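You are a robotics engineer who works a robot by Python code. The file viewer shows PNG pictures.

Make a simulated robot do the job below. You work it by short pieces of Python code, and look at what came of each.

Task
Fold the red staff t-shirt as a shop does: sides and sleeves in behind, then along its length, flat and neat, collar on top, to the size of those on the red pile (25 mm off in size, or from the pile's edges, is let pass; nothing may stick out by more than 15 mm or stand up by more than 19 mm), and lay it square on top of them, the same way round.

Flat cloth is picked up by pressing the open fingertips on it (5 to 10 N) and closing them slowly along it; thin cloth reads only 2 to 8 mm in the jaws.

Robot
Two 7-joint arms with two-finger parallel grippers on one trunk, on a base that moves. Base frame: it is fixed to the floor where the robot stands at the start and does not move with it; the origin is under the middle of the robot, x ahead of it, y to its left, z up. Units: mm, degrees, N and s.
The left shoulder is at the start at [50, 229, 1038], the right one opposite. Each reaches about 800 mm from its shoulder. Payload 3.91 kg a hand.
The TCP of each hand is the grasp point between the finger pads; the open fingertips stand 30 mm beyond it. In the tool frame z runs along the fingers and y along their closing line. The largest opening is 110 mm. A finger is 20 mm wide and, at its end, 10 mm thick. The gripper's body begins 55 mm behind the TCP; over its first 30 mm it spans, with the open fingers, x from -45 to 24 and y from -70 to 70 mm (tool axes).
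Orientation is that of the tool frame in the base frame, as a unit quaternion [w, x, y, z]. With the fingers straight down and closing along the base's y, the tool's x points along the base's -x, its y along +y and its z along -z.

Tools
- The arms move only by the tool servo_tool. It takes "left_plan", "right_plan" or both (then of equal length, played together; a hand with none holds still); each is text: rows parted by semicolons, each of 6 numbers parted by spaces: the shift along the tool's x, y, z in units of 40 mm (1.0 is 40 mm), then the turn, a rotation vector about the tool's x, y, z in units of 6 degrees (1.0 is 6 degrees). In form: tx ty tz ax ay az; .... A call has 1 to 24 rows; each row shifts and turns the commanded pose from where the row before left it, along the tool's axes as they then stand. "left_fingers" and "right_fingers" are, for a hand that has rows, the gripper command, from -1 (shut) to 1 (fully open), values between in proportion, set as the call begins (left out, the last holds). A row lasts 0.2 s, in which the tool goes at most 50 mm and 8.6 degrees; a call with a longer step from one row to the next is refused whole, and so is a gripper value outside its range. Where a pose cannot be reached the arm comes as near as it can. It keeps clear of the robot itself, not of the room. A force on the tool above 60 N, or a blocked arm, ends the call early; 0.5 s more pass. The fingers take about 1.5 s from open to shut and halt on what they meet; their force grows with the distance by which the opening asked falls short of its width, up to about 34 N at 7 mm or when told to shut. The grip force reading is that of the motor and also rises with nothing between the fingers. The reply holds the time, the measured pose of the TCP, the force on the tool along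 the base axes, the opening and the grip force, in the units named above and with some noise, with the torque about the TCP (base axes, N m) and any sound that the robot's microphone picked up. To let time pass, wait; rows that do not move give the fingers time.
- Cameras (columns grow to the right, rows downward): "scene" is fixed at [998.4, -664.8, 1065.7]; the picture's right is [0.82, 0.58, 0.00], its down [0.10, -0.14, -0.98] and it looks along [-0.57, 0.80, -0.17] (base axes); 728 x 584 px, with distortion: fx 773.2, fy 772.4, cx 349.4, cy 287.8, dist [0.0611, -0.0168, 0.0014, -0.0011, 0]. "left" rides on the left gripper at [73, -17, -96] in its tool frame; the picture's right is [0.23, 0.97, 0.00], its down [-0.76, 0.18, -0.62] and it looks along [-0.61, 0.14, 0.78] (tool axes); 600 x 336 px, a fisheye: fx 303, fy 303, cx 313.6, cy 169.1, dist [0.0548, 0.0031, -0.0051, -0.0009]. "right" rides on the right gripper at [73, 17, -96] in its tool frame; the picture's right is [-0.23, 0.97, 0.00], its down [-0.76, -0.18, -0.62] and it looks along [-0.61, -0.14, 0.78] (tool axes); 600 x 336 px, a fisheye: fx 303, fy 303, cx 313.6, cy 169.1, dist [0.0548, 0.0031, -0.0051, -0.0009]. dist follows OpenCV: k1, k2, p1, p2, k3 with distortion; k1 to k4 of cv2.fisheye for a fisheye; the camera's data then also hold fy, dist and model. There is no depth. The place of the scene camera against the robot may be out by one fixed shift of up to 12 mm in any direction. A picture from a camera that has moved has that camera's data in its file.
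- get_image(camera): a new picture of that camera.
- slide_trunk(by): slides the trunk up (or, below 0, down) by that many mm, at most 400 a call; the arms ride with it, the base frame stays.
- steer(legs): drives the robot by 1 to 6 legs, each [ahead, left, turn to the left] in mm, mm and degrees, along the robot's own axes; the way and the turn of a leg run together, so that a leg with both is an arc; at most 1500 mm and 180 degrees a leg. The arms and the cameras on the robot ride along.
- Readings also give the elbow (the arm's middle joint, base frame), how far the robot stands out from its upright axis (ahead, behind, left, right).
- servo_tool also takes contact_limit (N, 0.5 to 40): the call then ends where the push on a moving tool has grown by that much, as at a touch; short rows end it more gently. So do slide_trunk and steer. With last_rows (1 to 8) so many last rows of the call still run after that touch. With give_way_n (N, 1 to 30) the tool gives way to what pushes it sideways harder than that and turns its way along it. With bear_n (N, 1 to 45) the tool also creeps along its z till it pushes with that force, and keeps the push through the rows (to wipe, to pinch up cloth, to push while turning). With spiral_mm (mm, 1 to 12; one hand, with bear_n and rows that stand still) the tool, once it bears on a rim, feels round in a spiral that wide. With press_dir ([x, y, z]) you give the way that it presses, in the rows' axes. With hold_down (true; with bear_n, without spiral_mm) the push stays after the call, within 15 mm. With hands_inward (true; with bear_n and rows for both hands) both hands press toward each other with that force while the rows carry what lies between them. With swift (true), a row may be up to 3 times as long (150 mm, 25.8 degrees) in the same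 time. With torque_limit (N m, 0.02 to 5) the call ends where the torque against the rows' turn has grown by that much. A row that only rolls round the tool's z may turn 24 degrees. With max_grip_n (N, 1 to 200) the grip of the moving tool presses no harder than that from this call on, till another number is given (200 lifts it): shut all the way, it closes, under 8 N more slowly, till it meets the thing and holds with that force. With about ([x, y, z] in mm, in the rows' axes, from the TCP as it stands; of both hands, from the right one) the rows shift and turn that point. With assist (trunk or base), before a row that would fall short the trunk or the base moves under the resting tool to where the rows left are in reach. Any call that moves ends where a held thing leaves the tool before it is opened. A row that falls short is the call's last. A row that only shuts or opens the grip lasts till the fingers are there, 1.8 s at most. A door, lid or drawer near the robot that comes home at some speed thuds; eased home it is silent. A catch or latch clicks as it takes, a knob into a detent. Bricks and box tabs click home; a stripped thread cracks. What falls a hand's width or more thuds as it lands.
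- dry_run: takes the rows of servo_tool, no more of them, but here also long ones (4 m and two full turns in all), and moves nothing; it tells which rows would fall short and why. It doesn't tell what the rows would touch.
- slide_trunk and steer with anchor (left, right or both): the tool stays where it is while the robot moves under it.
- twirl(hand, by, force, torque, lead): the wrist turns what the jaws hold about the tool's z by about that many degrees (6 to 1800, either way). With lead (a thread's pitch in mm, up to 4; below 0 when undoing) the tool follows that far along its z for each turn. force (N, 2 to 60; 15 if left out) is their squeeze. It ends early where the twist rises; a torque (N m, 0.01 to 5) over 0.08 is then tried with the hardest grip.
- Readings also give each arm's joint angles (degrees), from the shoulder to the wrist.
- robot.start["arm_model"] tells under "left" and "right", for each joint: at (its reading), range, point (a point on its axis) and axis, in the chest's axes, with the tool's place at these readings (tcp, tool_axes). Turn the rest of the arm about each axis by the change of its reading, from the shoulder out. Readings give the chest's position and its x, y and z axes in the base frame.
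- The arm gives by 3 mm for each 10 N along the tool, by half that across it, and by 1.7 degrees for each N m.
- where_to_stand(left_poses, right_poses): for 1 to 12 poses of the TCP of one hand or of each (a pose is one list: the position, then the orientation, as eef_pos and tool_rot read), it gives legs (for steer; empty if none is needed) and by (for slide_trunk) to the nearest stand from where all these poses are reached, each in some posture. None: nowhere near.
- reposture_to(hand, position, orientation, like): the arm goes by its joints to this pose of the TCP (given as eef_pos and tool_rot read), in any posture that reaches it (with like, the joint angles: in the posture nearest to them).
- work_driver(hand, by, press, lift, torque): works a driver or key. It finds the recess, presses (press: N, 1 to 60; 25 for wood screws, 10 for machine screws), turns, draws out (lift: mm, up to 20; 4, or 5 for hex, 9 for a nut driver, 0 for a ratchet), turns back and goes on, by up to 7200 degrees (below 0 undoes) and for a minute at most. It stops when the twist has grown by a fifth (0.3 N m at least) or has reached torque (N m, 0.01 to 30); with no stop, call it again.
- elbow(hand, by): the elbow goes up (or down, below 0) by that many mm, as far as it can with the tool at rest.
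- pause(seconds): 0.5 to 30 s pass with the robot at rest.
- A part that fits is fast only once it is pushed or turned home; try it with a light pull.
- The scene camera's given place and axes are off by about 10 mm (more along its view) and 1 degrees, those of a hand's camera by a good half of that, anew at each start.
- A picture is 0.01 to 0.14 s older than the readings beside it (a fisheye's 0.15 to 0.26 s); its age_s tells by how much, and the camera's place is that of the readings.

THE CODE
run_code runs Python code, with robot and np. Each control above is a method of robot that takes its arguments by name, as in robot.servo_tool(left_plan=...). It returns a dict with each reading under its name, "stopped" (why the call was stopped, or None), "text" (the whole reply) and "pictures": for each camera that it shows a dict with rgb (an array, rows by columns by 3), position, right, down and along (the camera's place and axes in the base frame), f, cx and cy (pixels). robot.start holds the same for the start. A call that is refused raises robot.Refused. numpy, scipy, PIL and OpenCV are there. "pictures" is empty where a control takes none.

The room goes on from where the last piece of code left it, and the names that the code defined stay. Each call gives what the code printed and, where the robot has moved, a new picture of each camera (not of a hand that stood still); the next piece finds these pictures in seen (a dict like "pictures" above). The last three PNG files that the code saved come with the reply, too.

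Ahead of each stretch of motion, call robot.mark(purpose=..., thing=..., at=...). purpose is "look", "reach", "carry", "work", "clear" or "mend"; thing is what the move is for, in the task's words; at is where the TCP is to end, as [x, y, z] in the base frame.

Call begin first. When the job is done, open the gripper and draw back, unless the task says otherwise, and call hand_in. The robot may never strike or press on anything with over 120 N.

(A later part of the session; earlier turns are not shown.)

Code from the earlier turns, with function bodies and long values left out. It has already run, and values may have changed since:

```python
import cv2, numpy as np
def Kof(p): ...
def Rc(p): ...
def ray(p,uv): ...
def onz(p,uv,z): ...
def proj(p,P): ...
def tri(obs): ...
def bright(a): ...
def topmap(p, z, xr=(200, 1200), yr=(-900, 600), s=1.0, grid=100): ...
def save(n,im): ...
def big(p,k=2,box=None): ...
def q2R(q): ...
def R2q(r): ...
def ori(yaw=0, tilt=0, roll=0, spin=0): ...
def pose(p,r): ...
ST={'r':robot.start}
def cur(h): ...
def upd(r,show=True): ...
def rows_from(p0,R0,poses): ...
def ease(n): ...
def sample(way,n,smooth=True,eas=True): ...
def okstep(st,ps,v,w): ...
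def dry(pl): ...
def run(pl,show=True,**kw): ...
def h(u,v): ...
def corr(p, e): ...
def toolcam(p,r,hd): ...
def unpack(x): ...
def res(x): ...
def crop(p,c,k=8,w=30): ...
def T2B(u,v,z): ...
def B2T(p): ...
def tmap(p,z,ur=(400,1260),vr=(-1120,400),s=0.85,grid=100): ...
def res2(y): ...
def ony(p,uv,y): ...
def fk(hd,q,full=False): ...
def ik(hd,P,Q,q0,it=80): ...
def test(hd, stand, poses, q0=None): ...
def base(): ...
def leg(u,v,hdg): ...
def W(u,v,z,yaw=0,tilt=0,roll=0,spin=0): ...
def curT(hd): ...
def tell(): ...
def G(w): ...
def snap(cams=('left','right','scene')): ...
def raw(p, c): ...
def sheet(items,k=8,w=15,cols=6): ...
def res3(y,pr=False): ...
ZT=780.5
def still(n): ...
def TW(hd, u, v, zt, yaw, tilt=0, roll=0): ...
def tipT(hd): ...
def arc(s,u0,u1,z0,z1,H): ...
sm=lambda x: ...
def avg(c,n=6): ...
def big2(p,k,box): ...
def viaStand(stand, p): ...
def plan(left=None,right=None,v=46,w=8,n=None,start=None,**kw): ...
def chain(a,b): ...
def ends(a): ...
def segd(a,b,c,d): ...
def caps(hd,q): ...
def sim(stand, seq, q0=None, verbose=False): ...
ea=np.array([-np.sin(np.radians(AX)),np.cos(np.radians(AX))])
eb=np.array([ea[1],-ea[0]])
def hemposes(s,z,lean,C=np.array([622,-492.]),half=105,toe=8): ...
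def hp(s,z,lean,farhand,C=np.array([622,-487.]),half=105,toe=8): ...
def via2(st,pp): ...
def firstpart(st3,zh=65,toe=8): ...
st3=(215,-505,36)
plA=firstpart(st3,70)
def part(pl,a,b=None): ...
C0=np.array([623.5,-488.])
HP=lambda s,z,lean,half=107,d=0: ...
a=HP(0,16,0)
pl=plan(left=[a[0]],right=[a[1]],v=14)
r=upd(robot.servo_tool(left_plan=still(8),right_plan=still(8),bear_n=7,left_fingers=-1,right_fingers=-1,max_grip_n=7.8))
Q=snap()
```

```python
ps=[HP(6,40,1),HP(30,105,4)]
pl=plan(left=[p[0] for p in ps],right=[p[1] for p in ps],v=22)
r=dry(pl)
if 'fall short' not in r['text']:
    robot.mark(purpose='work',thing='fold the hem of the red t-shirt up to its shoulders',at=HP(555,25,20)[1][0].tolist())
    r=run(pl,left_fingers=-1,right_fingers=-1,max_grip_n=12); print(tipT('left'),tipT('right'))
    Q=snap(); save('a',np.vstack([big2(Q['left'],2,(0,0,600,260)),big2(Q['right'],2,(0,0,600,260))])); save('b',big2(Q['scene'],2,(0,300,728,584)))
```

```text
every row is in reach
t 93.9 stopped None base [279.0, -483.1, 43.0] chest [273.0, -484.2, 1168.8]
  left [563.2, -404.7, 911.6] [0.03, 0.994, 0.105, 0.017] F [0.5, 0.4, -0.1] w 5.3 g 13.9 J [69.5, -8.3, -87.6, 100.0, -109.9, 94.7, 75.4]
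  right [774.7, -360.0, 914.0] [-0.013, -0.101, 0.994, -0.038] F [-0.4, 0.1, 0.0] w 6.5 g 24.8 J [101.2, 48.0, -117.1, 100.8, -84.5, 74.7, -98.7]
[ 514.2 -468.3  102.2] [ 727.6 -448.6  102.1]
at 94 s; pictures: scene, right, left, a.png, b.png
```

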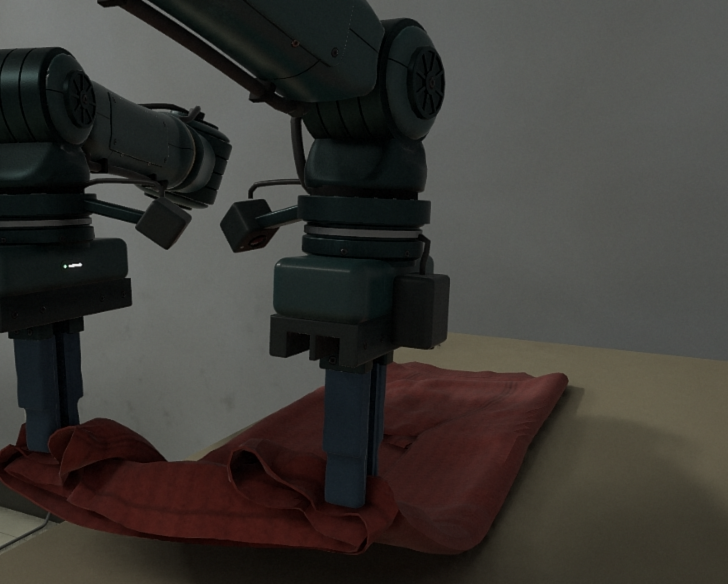

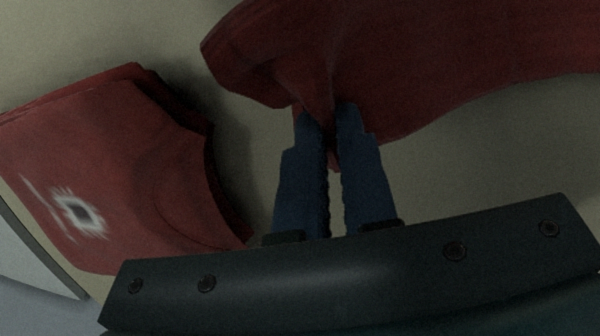

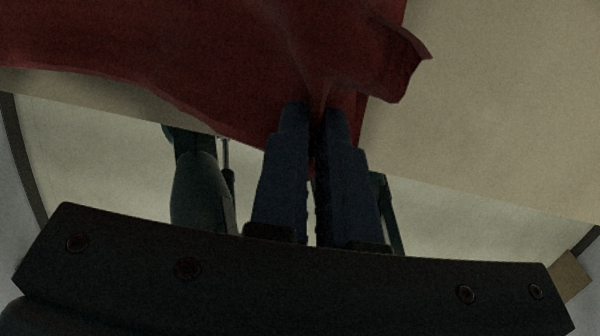

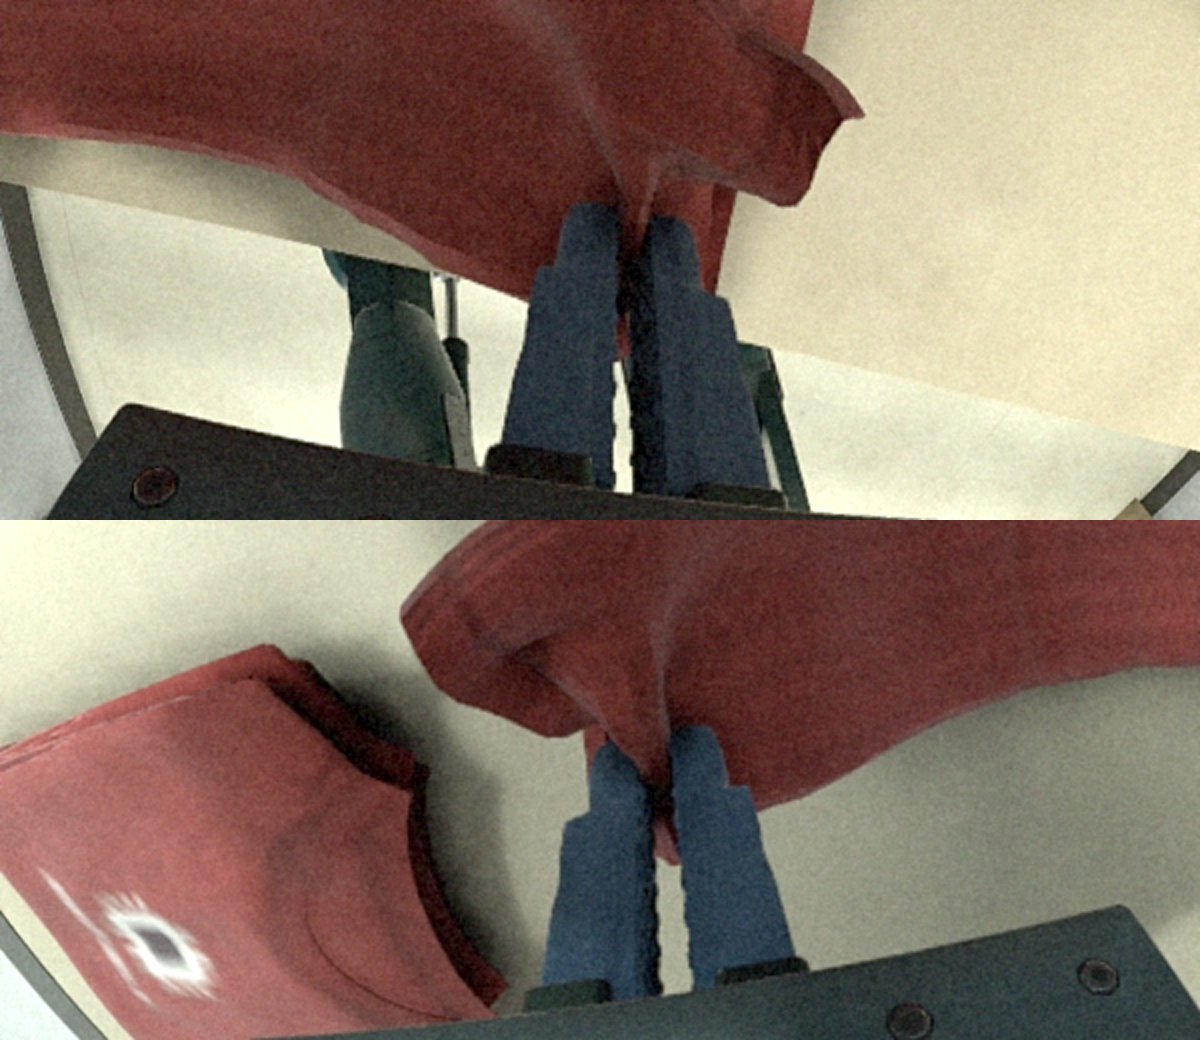

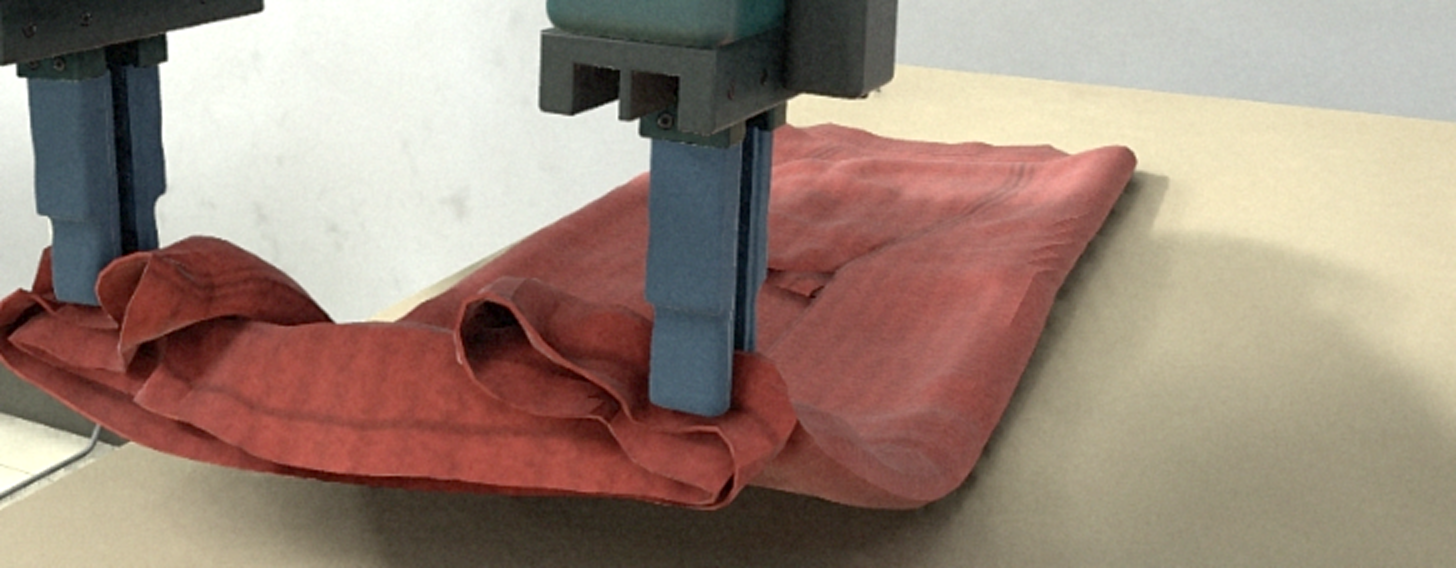

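```python
ps=[HP(82,180,10)]
pl=plan(left=[p[0] for p in ps],right=[p[1] for p in ps],v=25)
r=dry(pl)
if 'fall short' not in r['text']:
    r=run(pl)
    b=base(); tgt=b[:2]+385*ea+np.array([-2,0]); lg=leg(tgt[0],tgt[1],b[2]); print(lg)
    r=upd(robot.steer(legs=[lg])); tell(); print(tipT('left'),tipT('right'))
    def SD(p): d=np.array(p[:2])-C0; return np.array([d@ea,d@eb])
    print(SD(tipT('left')),SD(tipT('right')))
    Q=snap(); save('b',big2(Q['scene'],2,(100,150,728,584)))
    save('a',np.hstack([tmap(Q['left'],ZT+5,(380,800),(-300,220),1.4,20),tmap(Q['right'],ZT+5,(380,800),(-300,220),1.4,20)]))
```

```text
every row is in reach
t 95.7 stopped None base [279.0, -483.1, 43.0] chest [273.2, -484.3, 1168.9]
  left [551.6, -350.2, 988.7] [0.082, 0.991, 0.103, 0.027] F [0.9, 0.1, -0.1] w 5.3 g 13.6 J [74.1, 2.6, -75.7, 109.1, -100.2, 97.8, 71.9]
  right [763.1, -306.1, 990.6] [-0.008, -0.1, 0.991, -0.087] F [-0.4, -0.1, -0.3] w 6.5 g 24.5 J [107.4, 35.8, -113.3, 91.3, -75.2, 87.1, -97.6]
[197.4, 330.8, 0.0]
t 99.2 stopped None base [197.6, -109.1, 42.4] chest [199.1, -109.8, 1169.1]
  left [478.3, 22.8, 988.6] [0.086, 0.991, 0.1, 0.029] F [0.8, 0.2, -0.3] w 5.3 g 13.3 J [73.8, 2.9, -75.5, 109.4, -100.3, 97.4, 71.8]
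  right [690.1, 64.7, 990.8] [-0.008, -0.096, 0.992, -0.087] F [-0.3, -0.3, -0.1] w 6.5 g 24.4 J [107.4, 35.8, -113.3, 91.3, -75.3, 87.1, -97.6]
left uvz [477.8 -32.1 988.6] z-axis [0.055, -0.172, -0.984] yaw -174.8 elbow [ 335.8  256.3 1087. ]
right uvz [693.  -14.7 990.8] z-axis [-0.019, -0.173, -0.985] yaw 4.3 elbow [ 661.9 -274.7 1239.8]
base [ 183.8 -131.    35.8]
[479.4 -37.3 179.6] [692.4 -19.9 179.3]
[ 462.1 -101.8] [459.7 111.8]
at 100 s; pictures: scene, right, left, b.png, a.png
```

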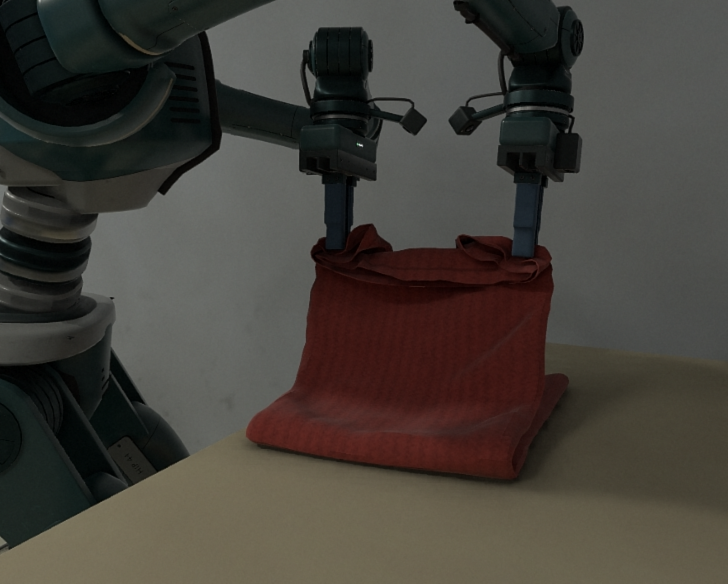

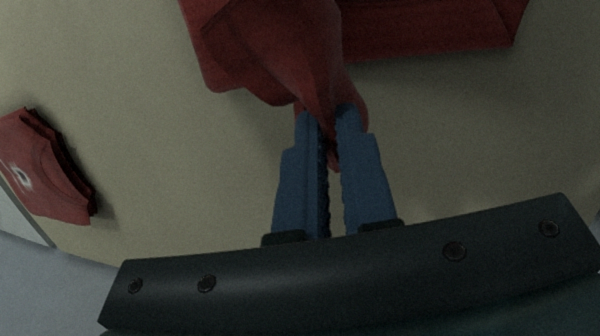

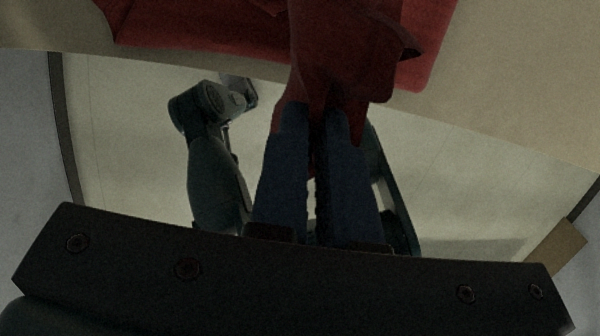

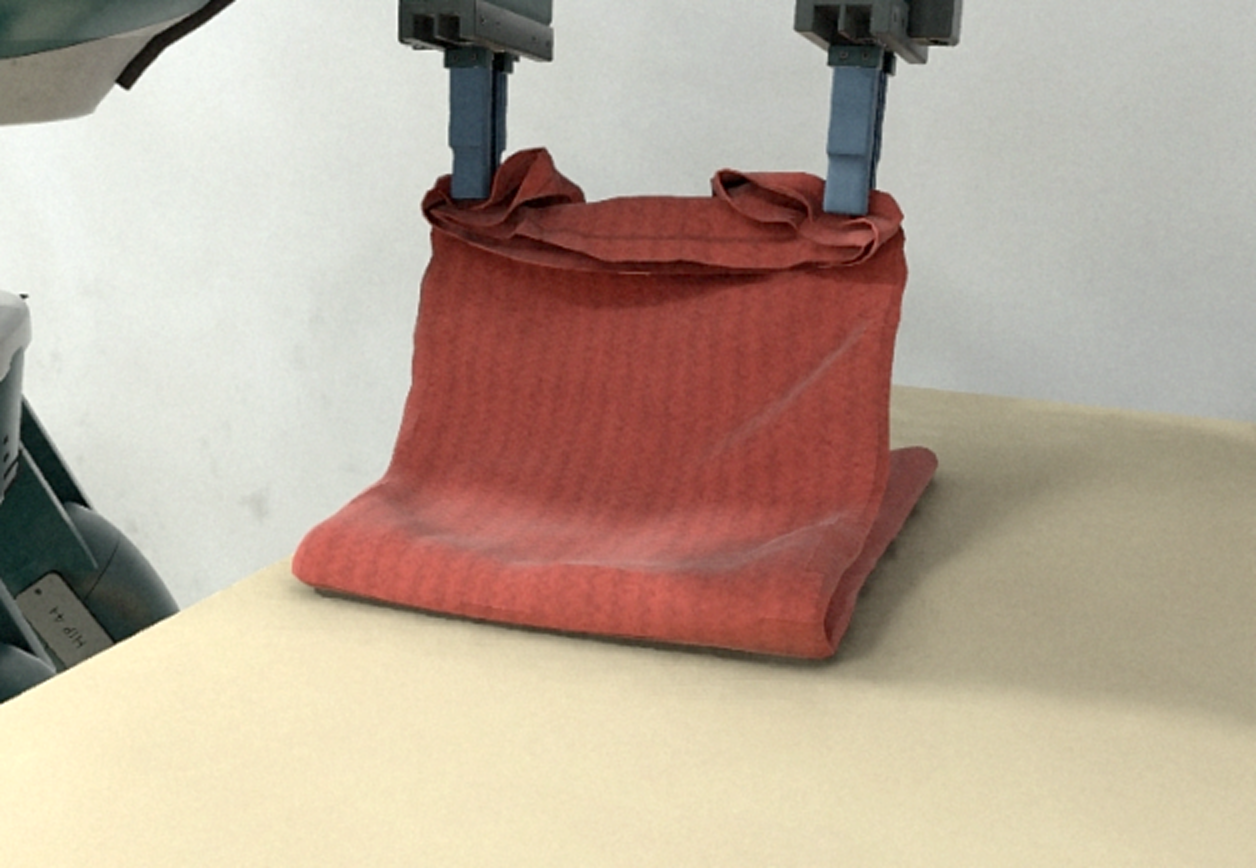

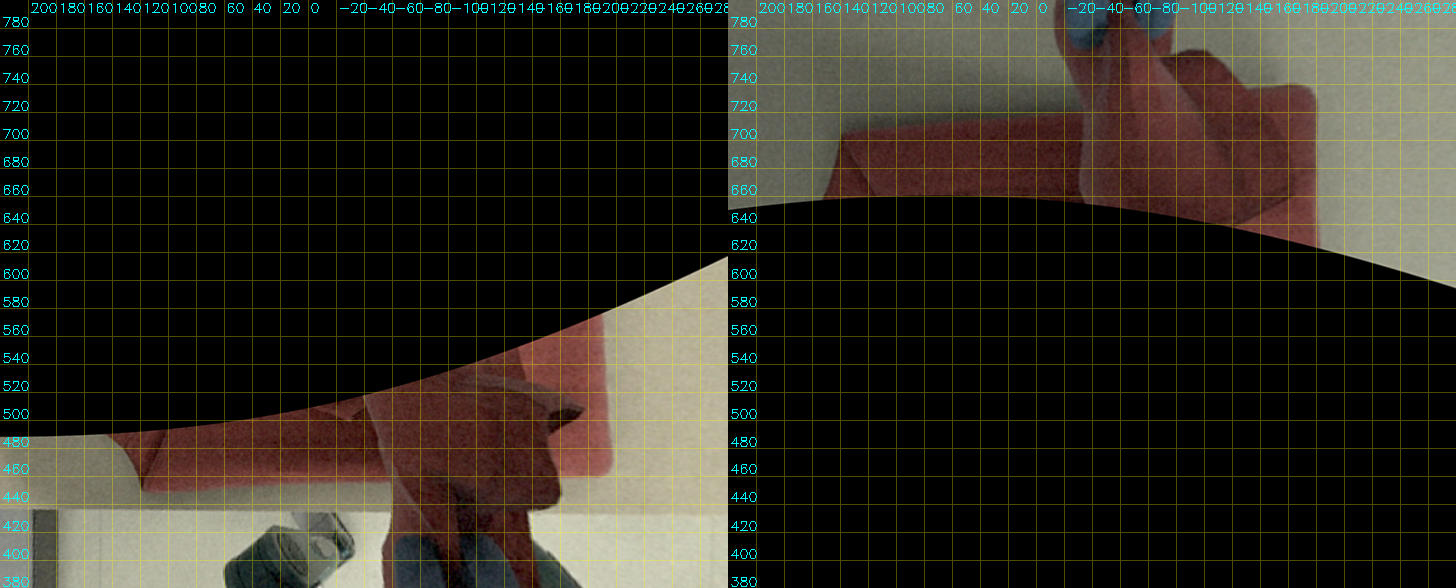

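```python
for lean in(40,35,30,25,20):
    ps=[HP(505,135,0.6*lean,d=6),HP(540,75,0.85*lean,d=7),HP(553,30,lean,d=8)]
    pl=plan(left=[p[0] for p in ps],right=[p[1] for p in ps],v=20)
    r=dry(pl)
    if 'fall short' not in r['text']: break
print(lean)
if 'fall short' not in r['text']:
    r=run(pl); print(SD(tipT('left')),SD(tipT('right')),tipT('left'),tipT('right'))
    Q=snap(); save('b',big2(Q['scene'],3,(200,250,680,520)))
    save('a',np.hstack([tmap(Q['left'],ZT+10,(380,800),(-260,200),1.5,20),tmap(Q['right'],ZT+10,(380,800),(-260,200),1.5,20)]))
```

```text
right hand would fall short: row 11, 12 (row 11: the arm is stretched; short by 8.0 mm and 1.0 degrees; the last pose is in reach with the trunk moved by -150.0 mm; with assist the robot looks for a place from which the rows are in reach)
every row is in reach
35
t 102.4 stopped None base [197.6, -109.1, 42.4] chest [199.3, -110.0, 1169.1]
  left [460.5, 123.6, 834.0] [0.296, 0.948, 0.104, 0.048] F [0.5, -0.1, 0.8] w 4.9 g 13.1 J [49.0, 28.7, -72.7, 101.6, -97.6, 70.8, 32.3]
  right [671.5, 168.6, 837.0] [0.014, -0.093, 0.949, -0.3] F [0.2, 0.1, 0.2] w 6.1 g 24.2 J [75.8, -14.3, -123.0, 13.0, -80.5, 101.1, -120.8]
[552.6 -98.6] [553.2 115. ] [474.3  53.1  29.9] [686.9  73.4  30.4]
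at 102 s; pictures: scene, right, left, b.png, a.png
```

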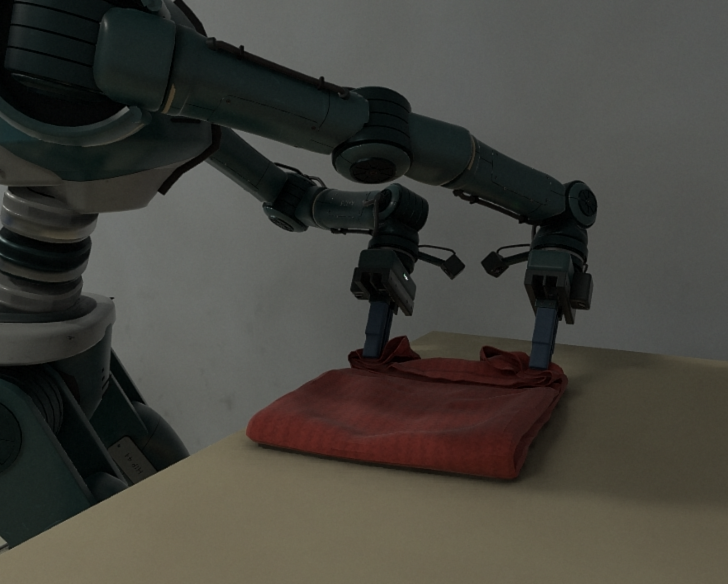

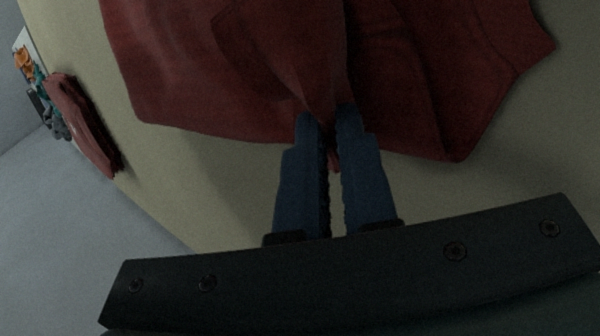

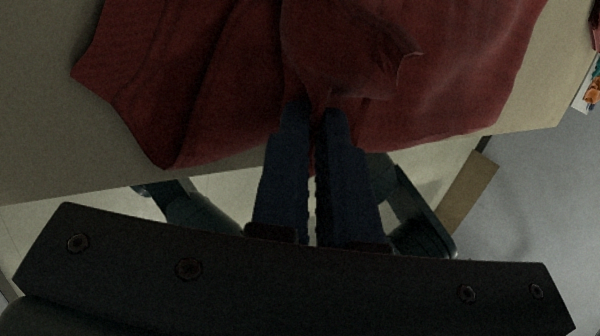

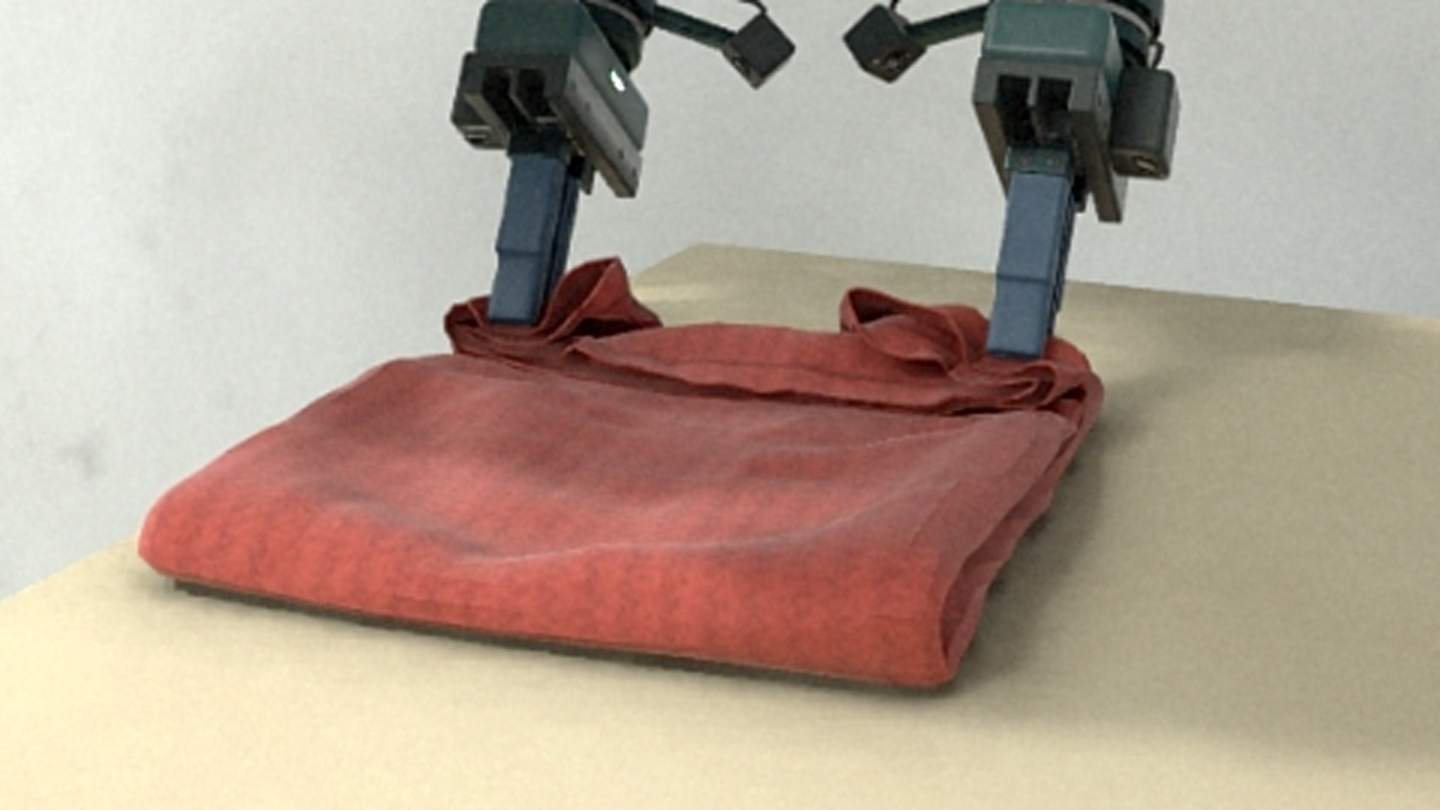

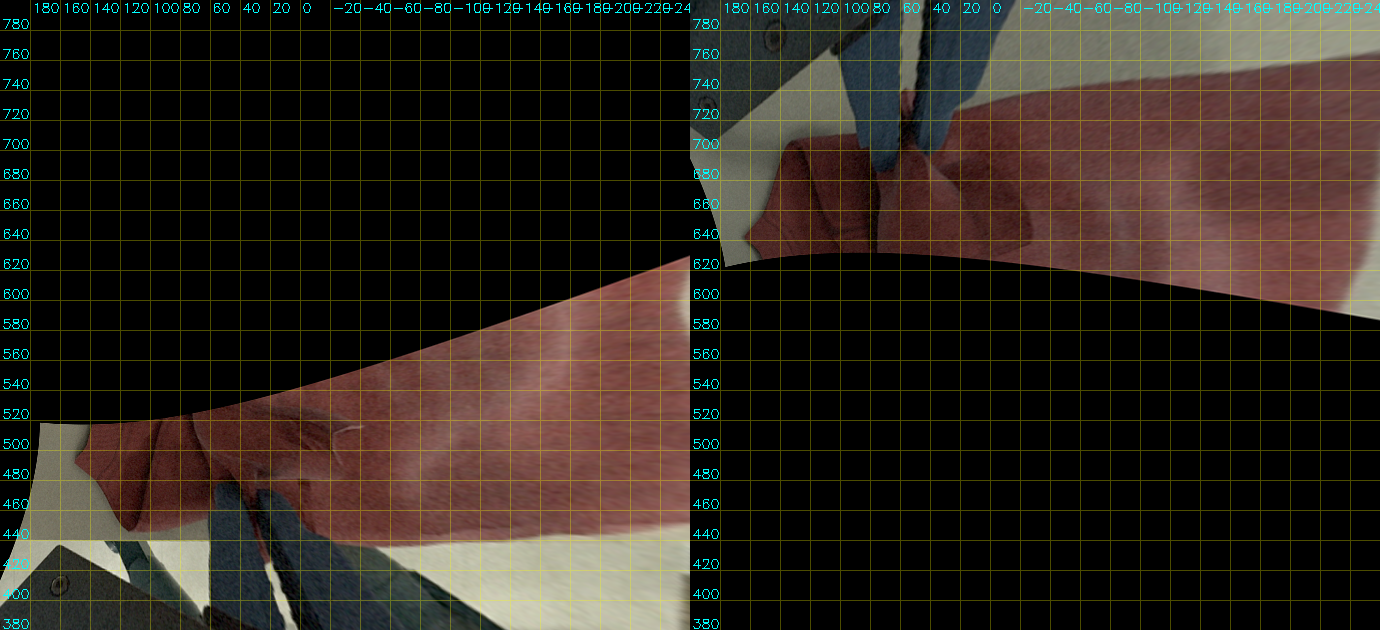

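```python
ps=[HP(560,33,15,d=8),HP(566,31,-4,d=8)]
pl=plan(left=[p[0] for p in ps],right=[p[1] for p in ps],n=8)
r=dry(pl)
if 'fall short' not in r['text']:
    robot.mark(purpose='clear',thing='hem of the red t-shirt',at=ps[-1][1][0].tolist())
    r=run(pl,left_fingers=G(56),right_fingers=G(56),max_grip_n=200); print(SD(tipT('left')),SD(tipT('right')),tipT('left'),tipT('right'))
    Q={c:avg(c,2) for c in('left','right','scene')}; save('b',big2(Q['scene'],5,(320,300,600,430)))
    save('a',np.vstack([big2(Q['left'],2,(0,0,600,260)),big2(Q['right'],2,(0,0,600,260))]))
```

```text
every row is in reach
t 104.5 stopped None base [197.6, -109.1, 42.4] chest [199.2, -109.8, 1168.6]
  left [460.9, 117.7, 841.1] [-0.036, 0.994, 0.103, 0.015] F [0.1, 0.4, 0.2] w 55.5 g 0.0 J [62.4, 13.8, -88.3, 105.7, -120.9, 94.7, 60.0]
  right [672.7, 162.5, 843.0] [-0.022, -0.106, 0.994, 0.033] F [-0.2, 0.1, 0.2] w 55.9 g 0.1 J [88.7, 23.0, -114.4, 74.4, -81.1, 62.2, -100.6]
[565.9 -99.4] [566.2 114.9] [472.3  66.3  31.7] [685.6  86.4  31.1]
at 105 s; pictures: scene, right, left, b.png, a.png
```

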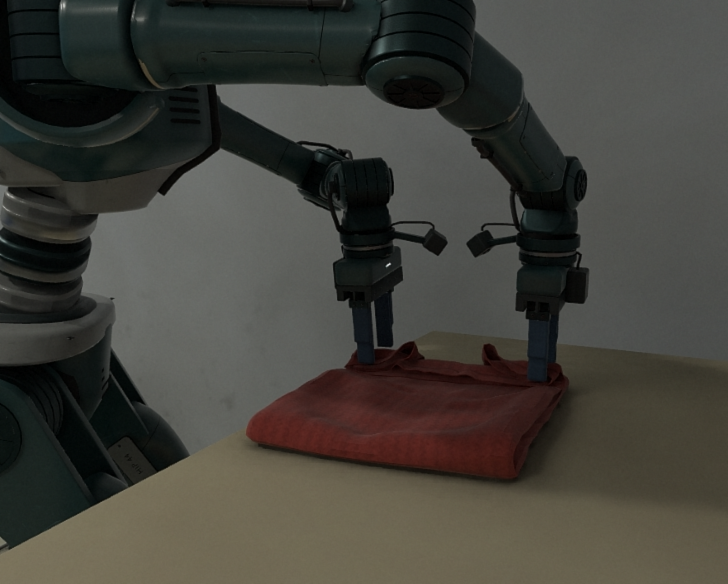

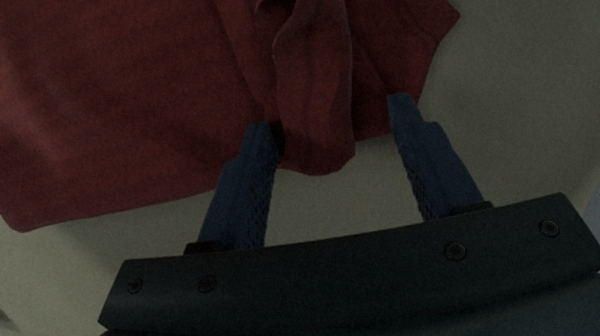

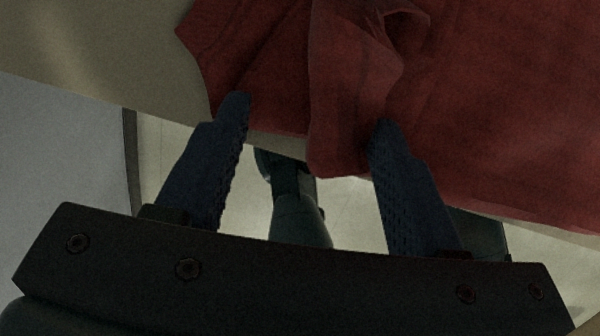

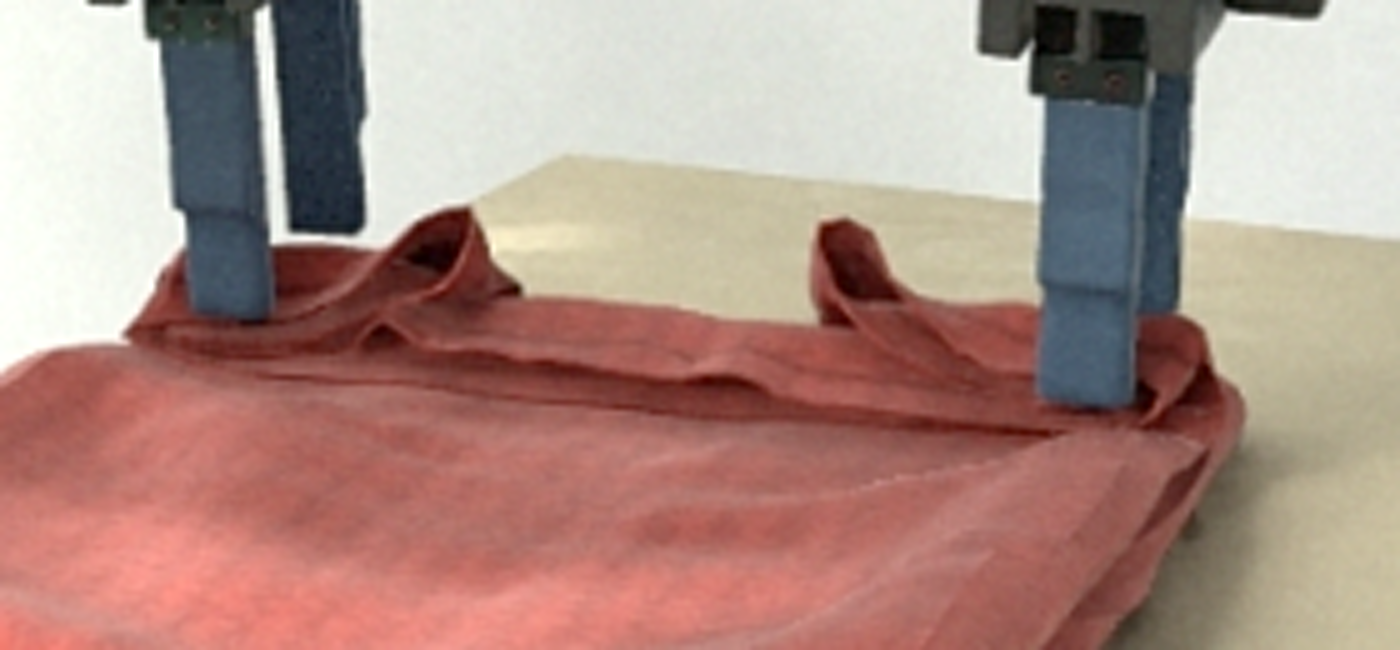

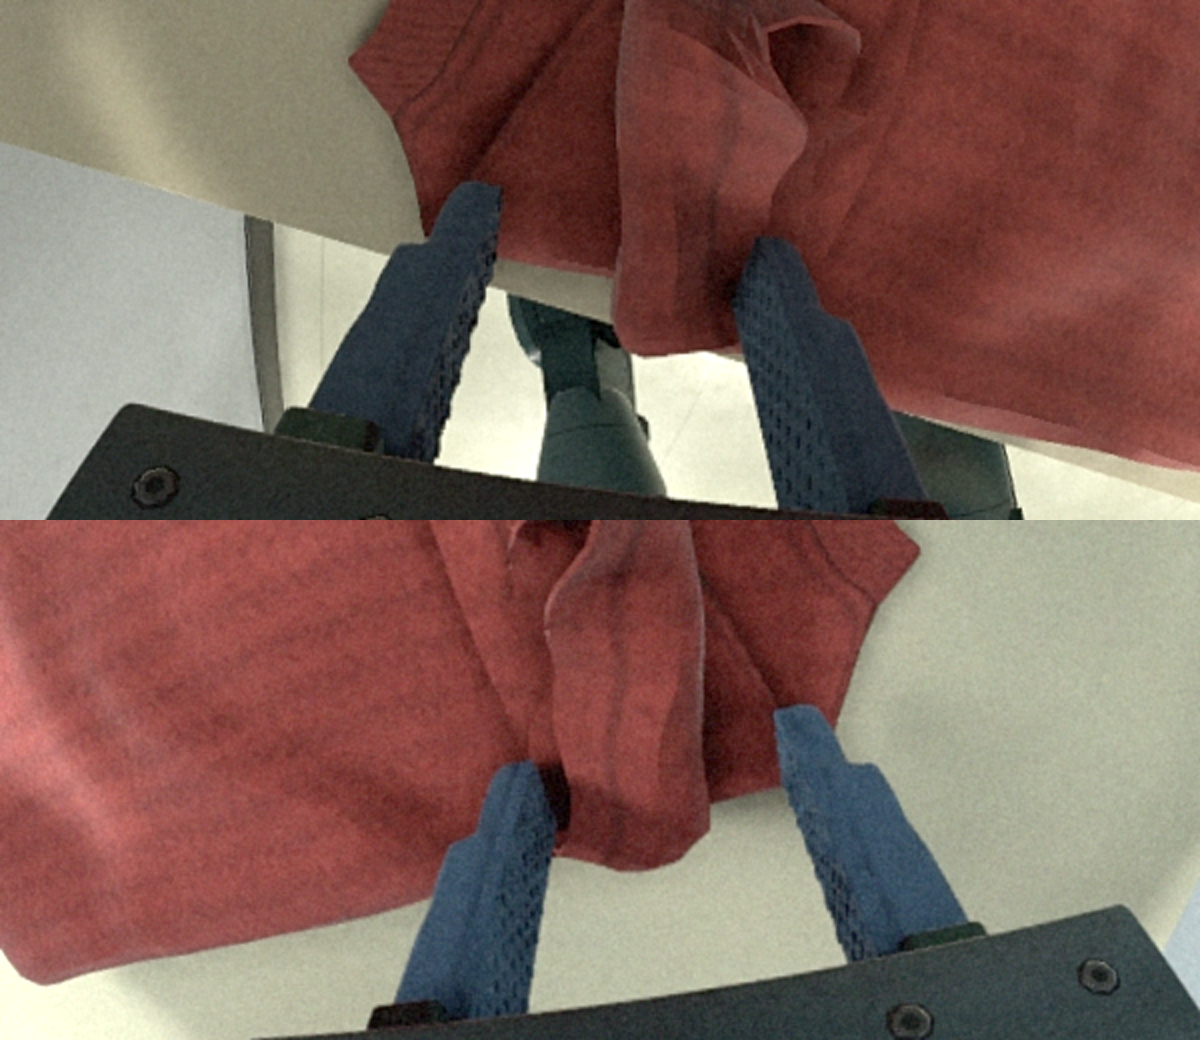

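```python
ps=[HP(552,33,-6,d=8),HP(548,23,-6,d=8)]
pl=plan(left=[p[0] for p in ps],right=[p[1] for p in ps],v=10)
ps=[HP(604,23,-6,d=8)]
pl=chain(pl,plan(left=[p[0] for p in ps],right=[p[1] for p in ps],v=9,start=ends(pl)))
r=dry(pl)
if 'fall short' not in r['text']:
    robot.mark(purpose='work',thing='stroke the hem edge of the red t-shirt flat',at=ps[-1][1][0].tolist())
    r=run(pl); print(SD(tipT('left')),SD(tipT('right')),tipT('left'),tipT('right'))
    Q={c:avg(c,2) for c in('left','right','scene')}; save('b',big2(Q['scene'],4,(240,300,600,490)))
    save('a',np.vstack([big2(Q['left'],2,(0,0,600,260)),big2(Q['right'],2,(0,0,600,260))]))
```

```text
every row is in reach
t 107.4 stopped None base [197.6, -109.1, 42.4] chest [199.2, -110.0, 1168.6]
  left [454.0, 154.6, 831.8] [-0.052, 0.993, 0.103, 0.012] F [0.4, -0.3, 0.8] w 55.5 g 0.0 J [63.1, 18.4, -89.2, 105.6, -121.6, 93.2, 56.2]
  right [664.6, 198.2, 833.8] [-0.023, -0.104, 0.993, 0.049] F [-0.2, -0.1, 0.2] w 55.9 g 0.6 J [85.8, 17.3, -112.3, 66.5, -80.7, 61.4, -101.9]
[604.4 -98.6] [603.8 114.3] [469.5 104.7  22.5] [681.6 123.8  22. ]
at 108 s; pictures: scene, right, left, b.png, a.png
```

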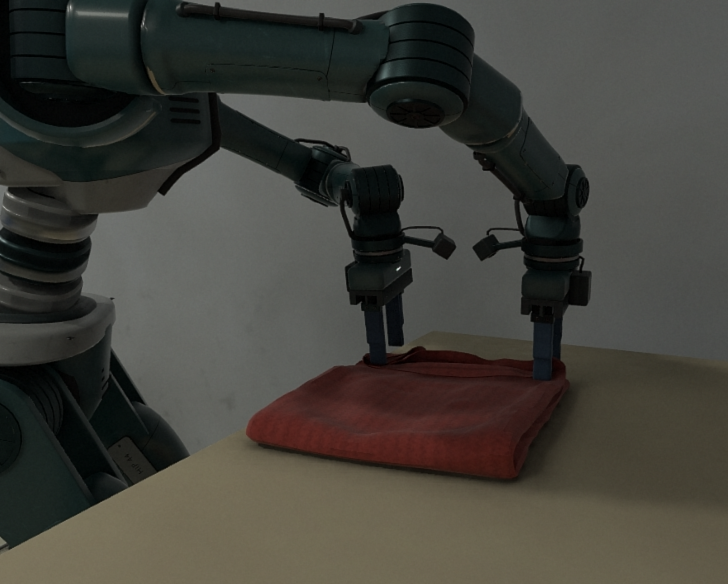

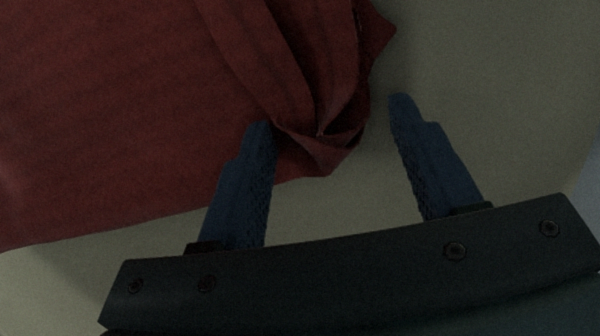

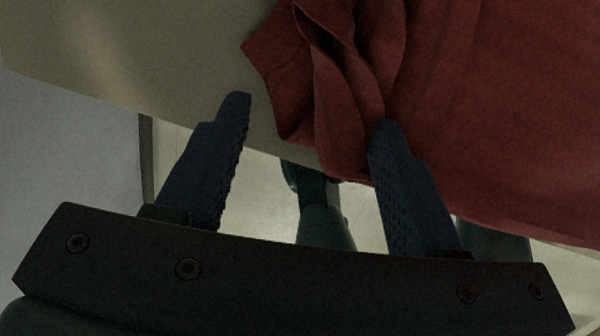

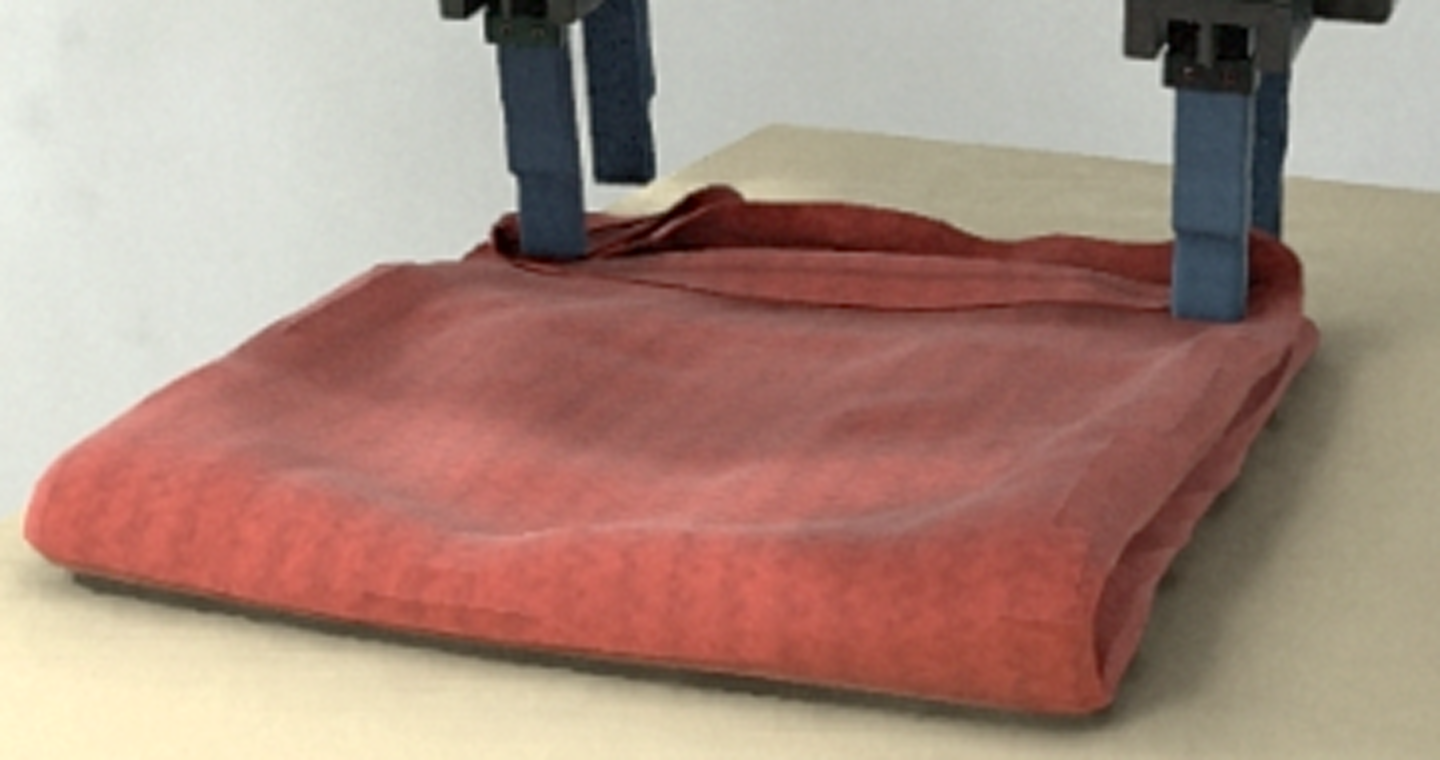

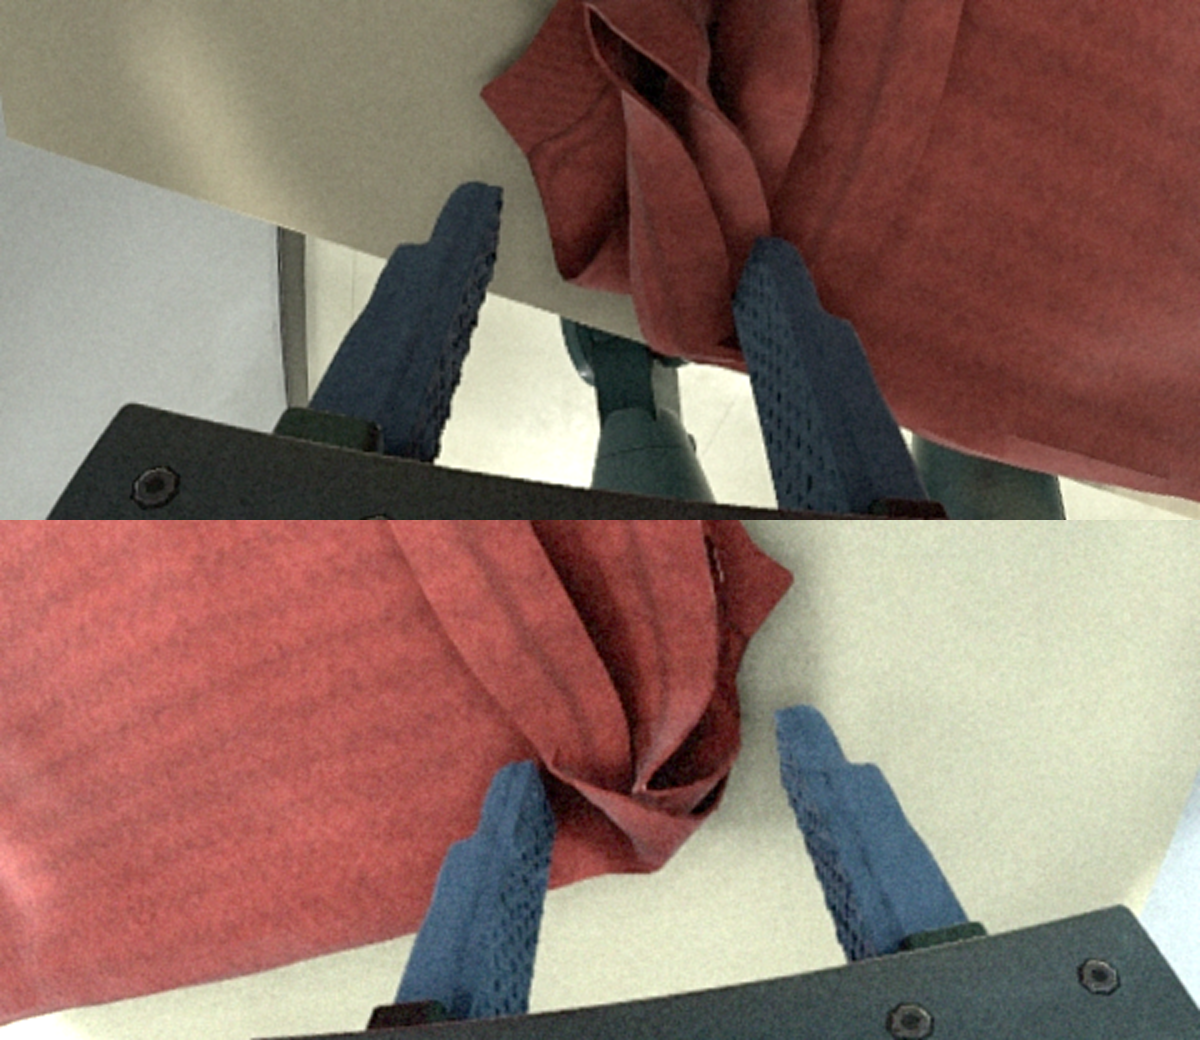

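```python
ps=[HP(615,20.5,-6,d=8),HP(644,19.5,-6,d=8)]
pl=plan(left=[p[0] for p in ps],right=[p[1] for p in ps],v=9)
r=dry(pl)
if 'fall short' not in r['text']:
    r=run(pl); print(SD(tipT('left')),SD(tipT('right')),tipT('left'),tipT('right'))
    Q={c:avg(c,2) for c in('left','right','scene')}; save('b',big2(Q['scene'],4,(240,300,600,490)))
    save('a',np.vstack([big2(Q['left'],2,(0,0,600,260)),big2(Q['right'],2,(0,0,600,260))]))
```

```text
every row is in reach
t 109.4 stopped None base [197.6, -109.1, 42.4] chest [199.2, -109.9, 1168.6]
  left [444.9, 192.8, 828.7] [-0.056, 0.993, 0.103, 0.011] F [0.3, 0.0, 0.3] w 55.5 g 0.1 J [63.7, 23.9, -88.8, 105.7, -121.1, 91.2, 51.5]
  right [657.1, 238.1, 831.2] [-0.023, -0.104, 0.993, 0.049] F [-0.2, -0.2, 0.2] w 55.9 g 0.0 J [83.4, 8.9, -110.4, 54.2, -78.9, 63.7, -105.7]
[643.9 -99.7] [644.4 115.2] [464.7 143.9  19.4] [678.7 164.3  19.4]
at 111 s; pictures: scene, right, left, b.png, a.png
```

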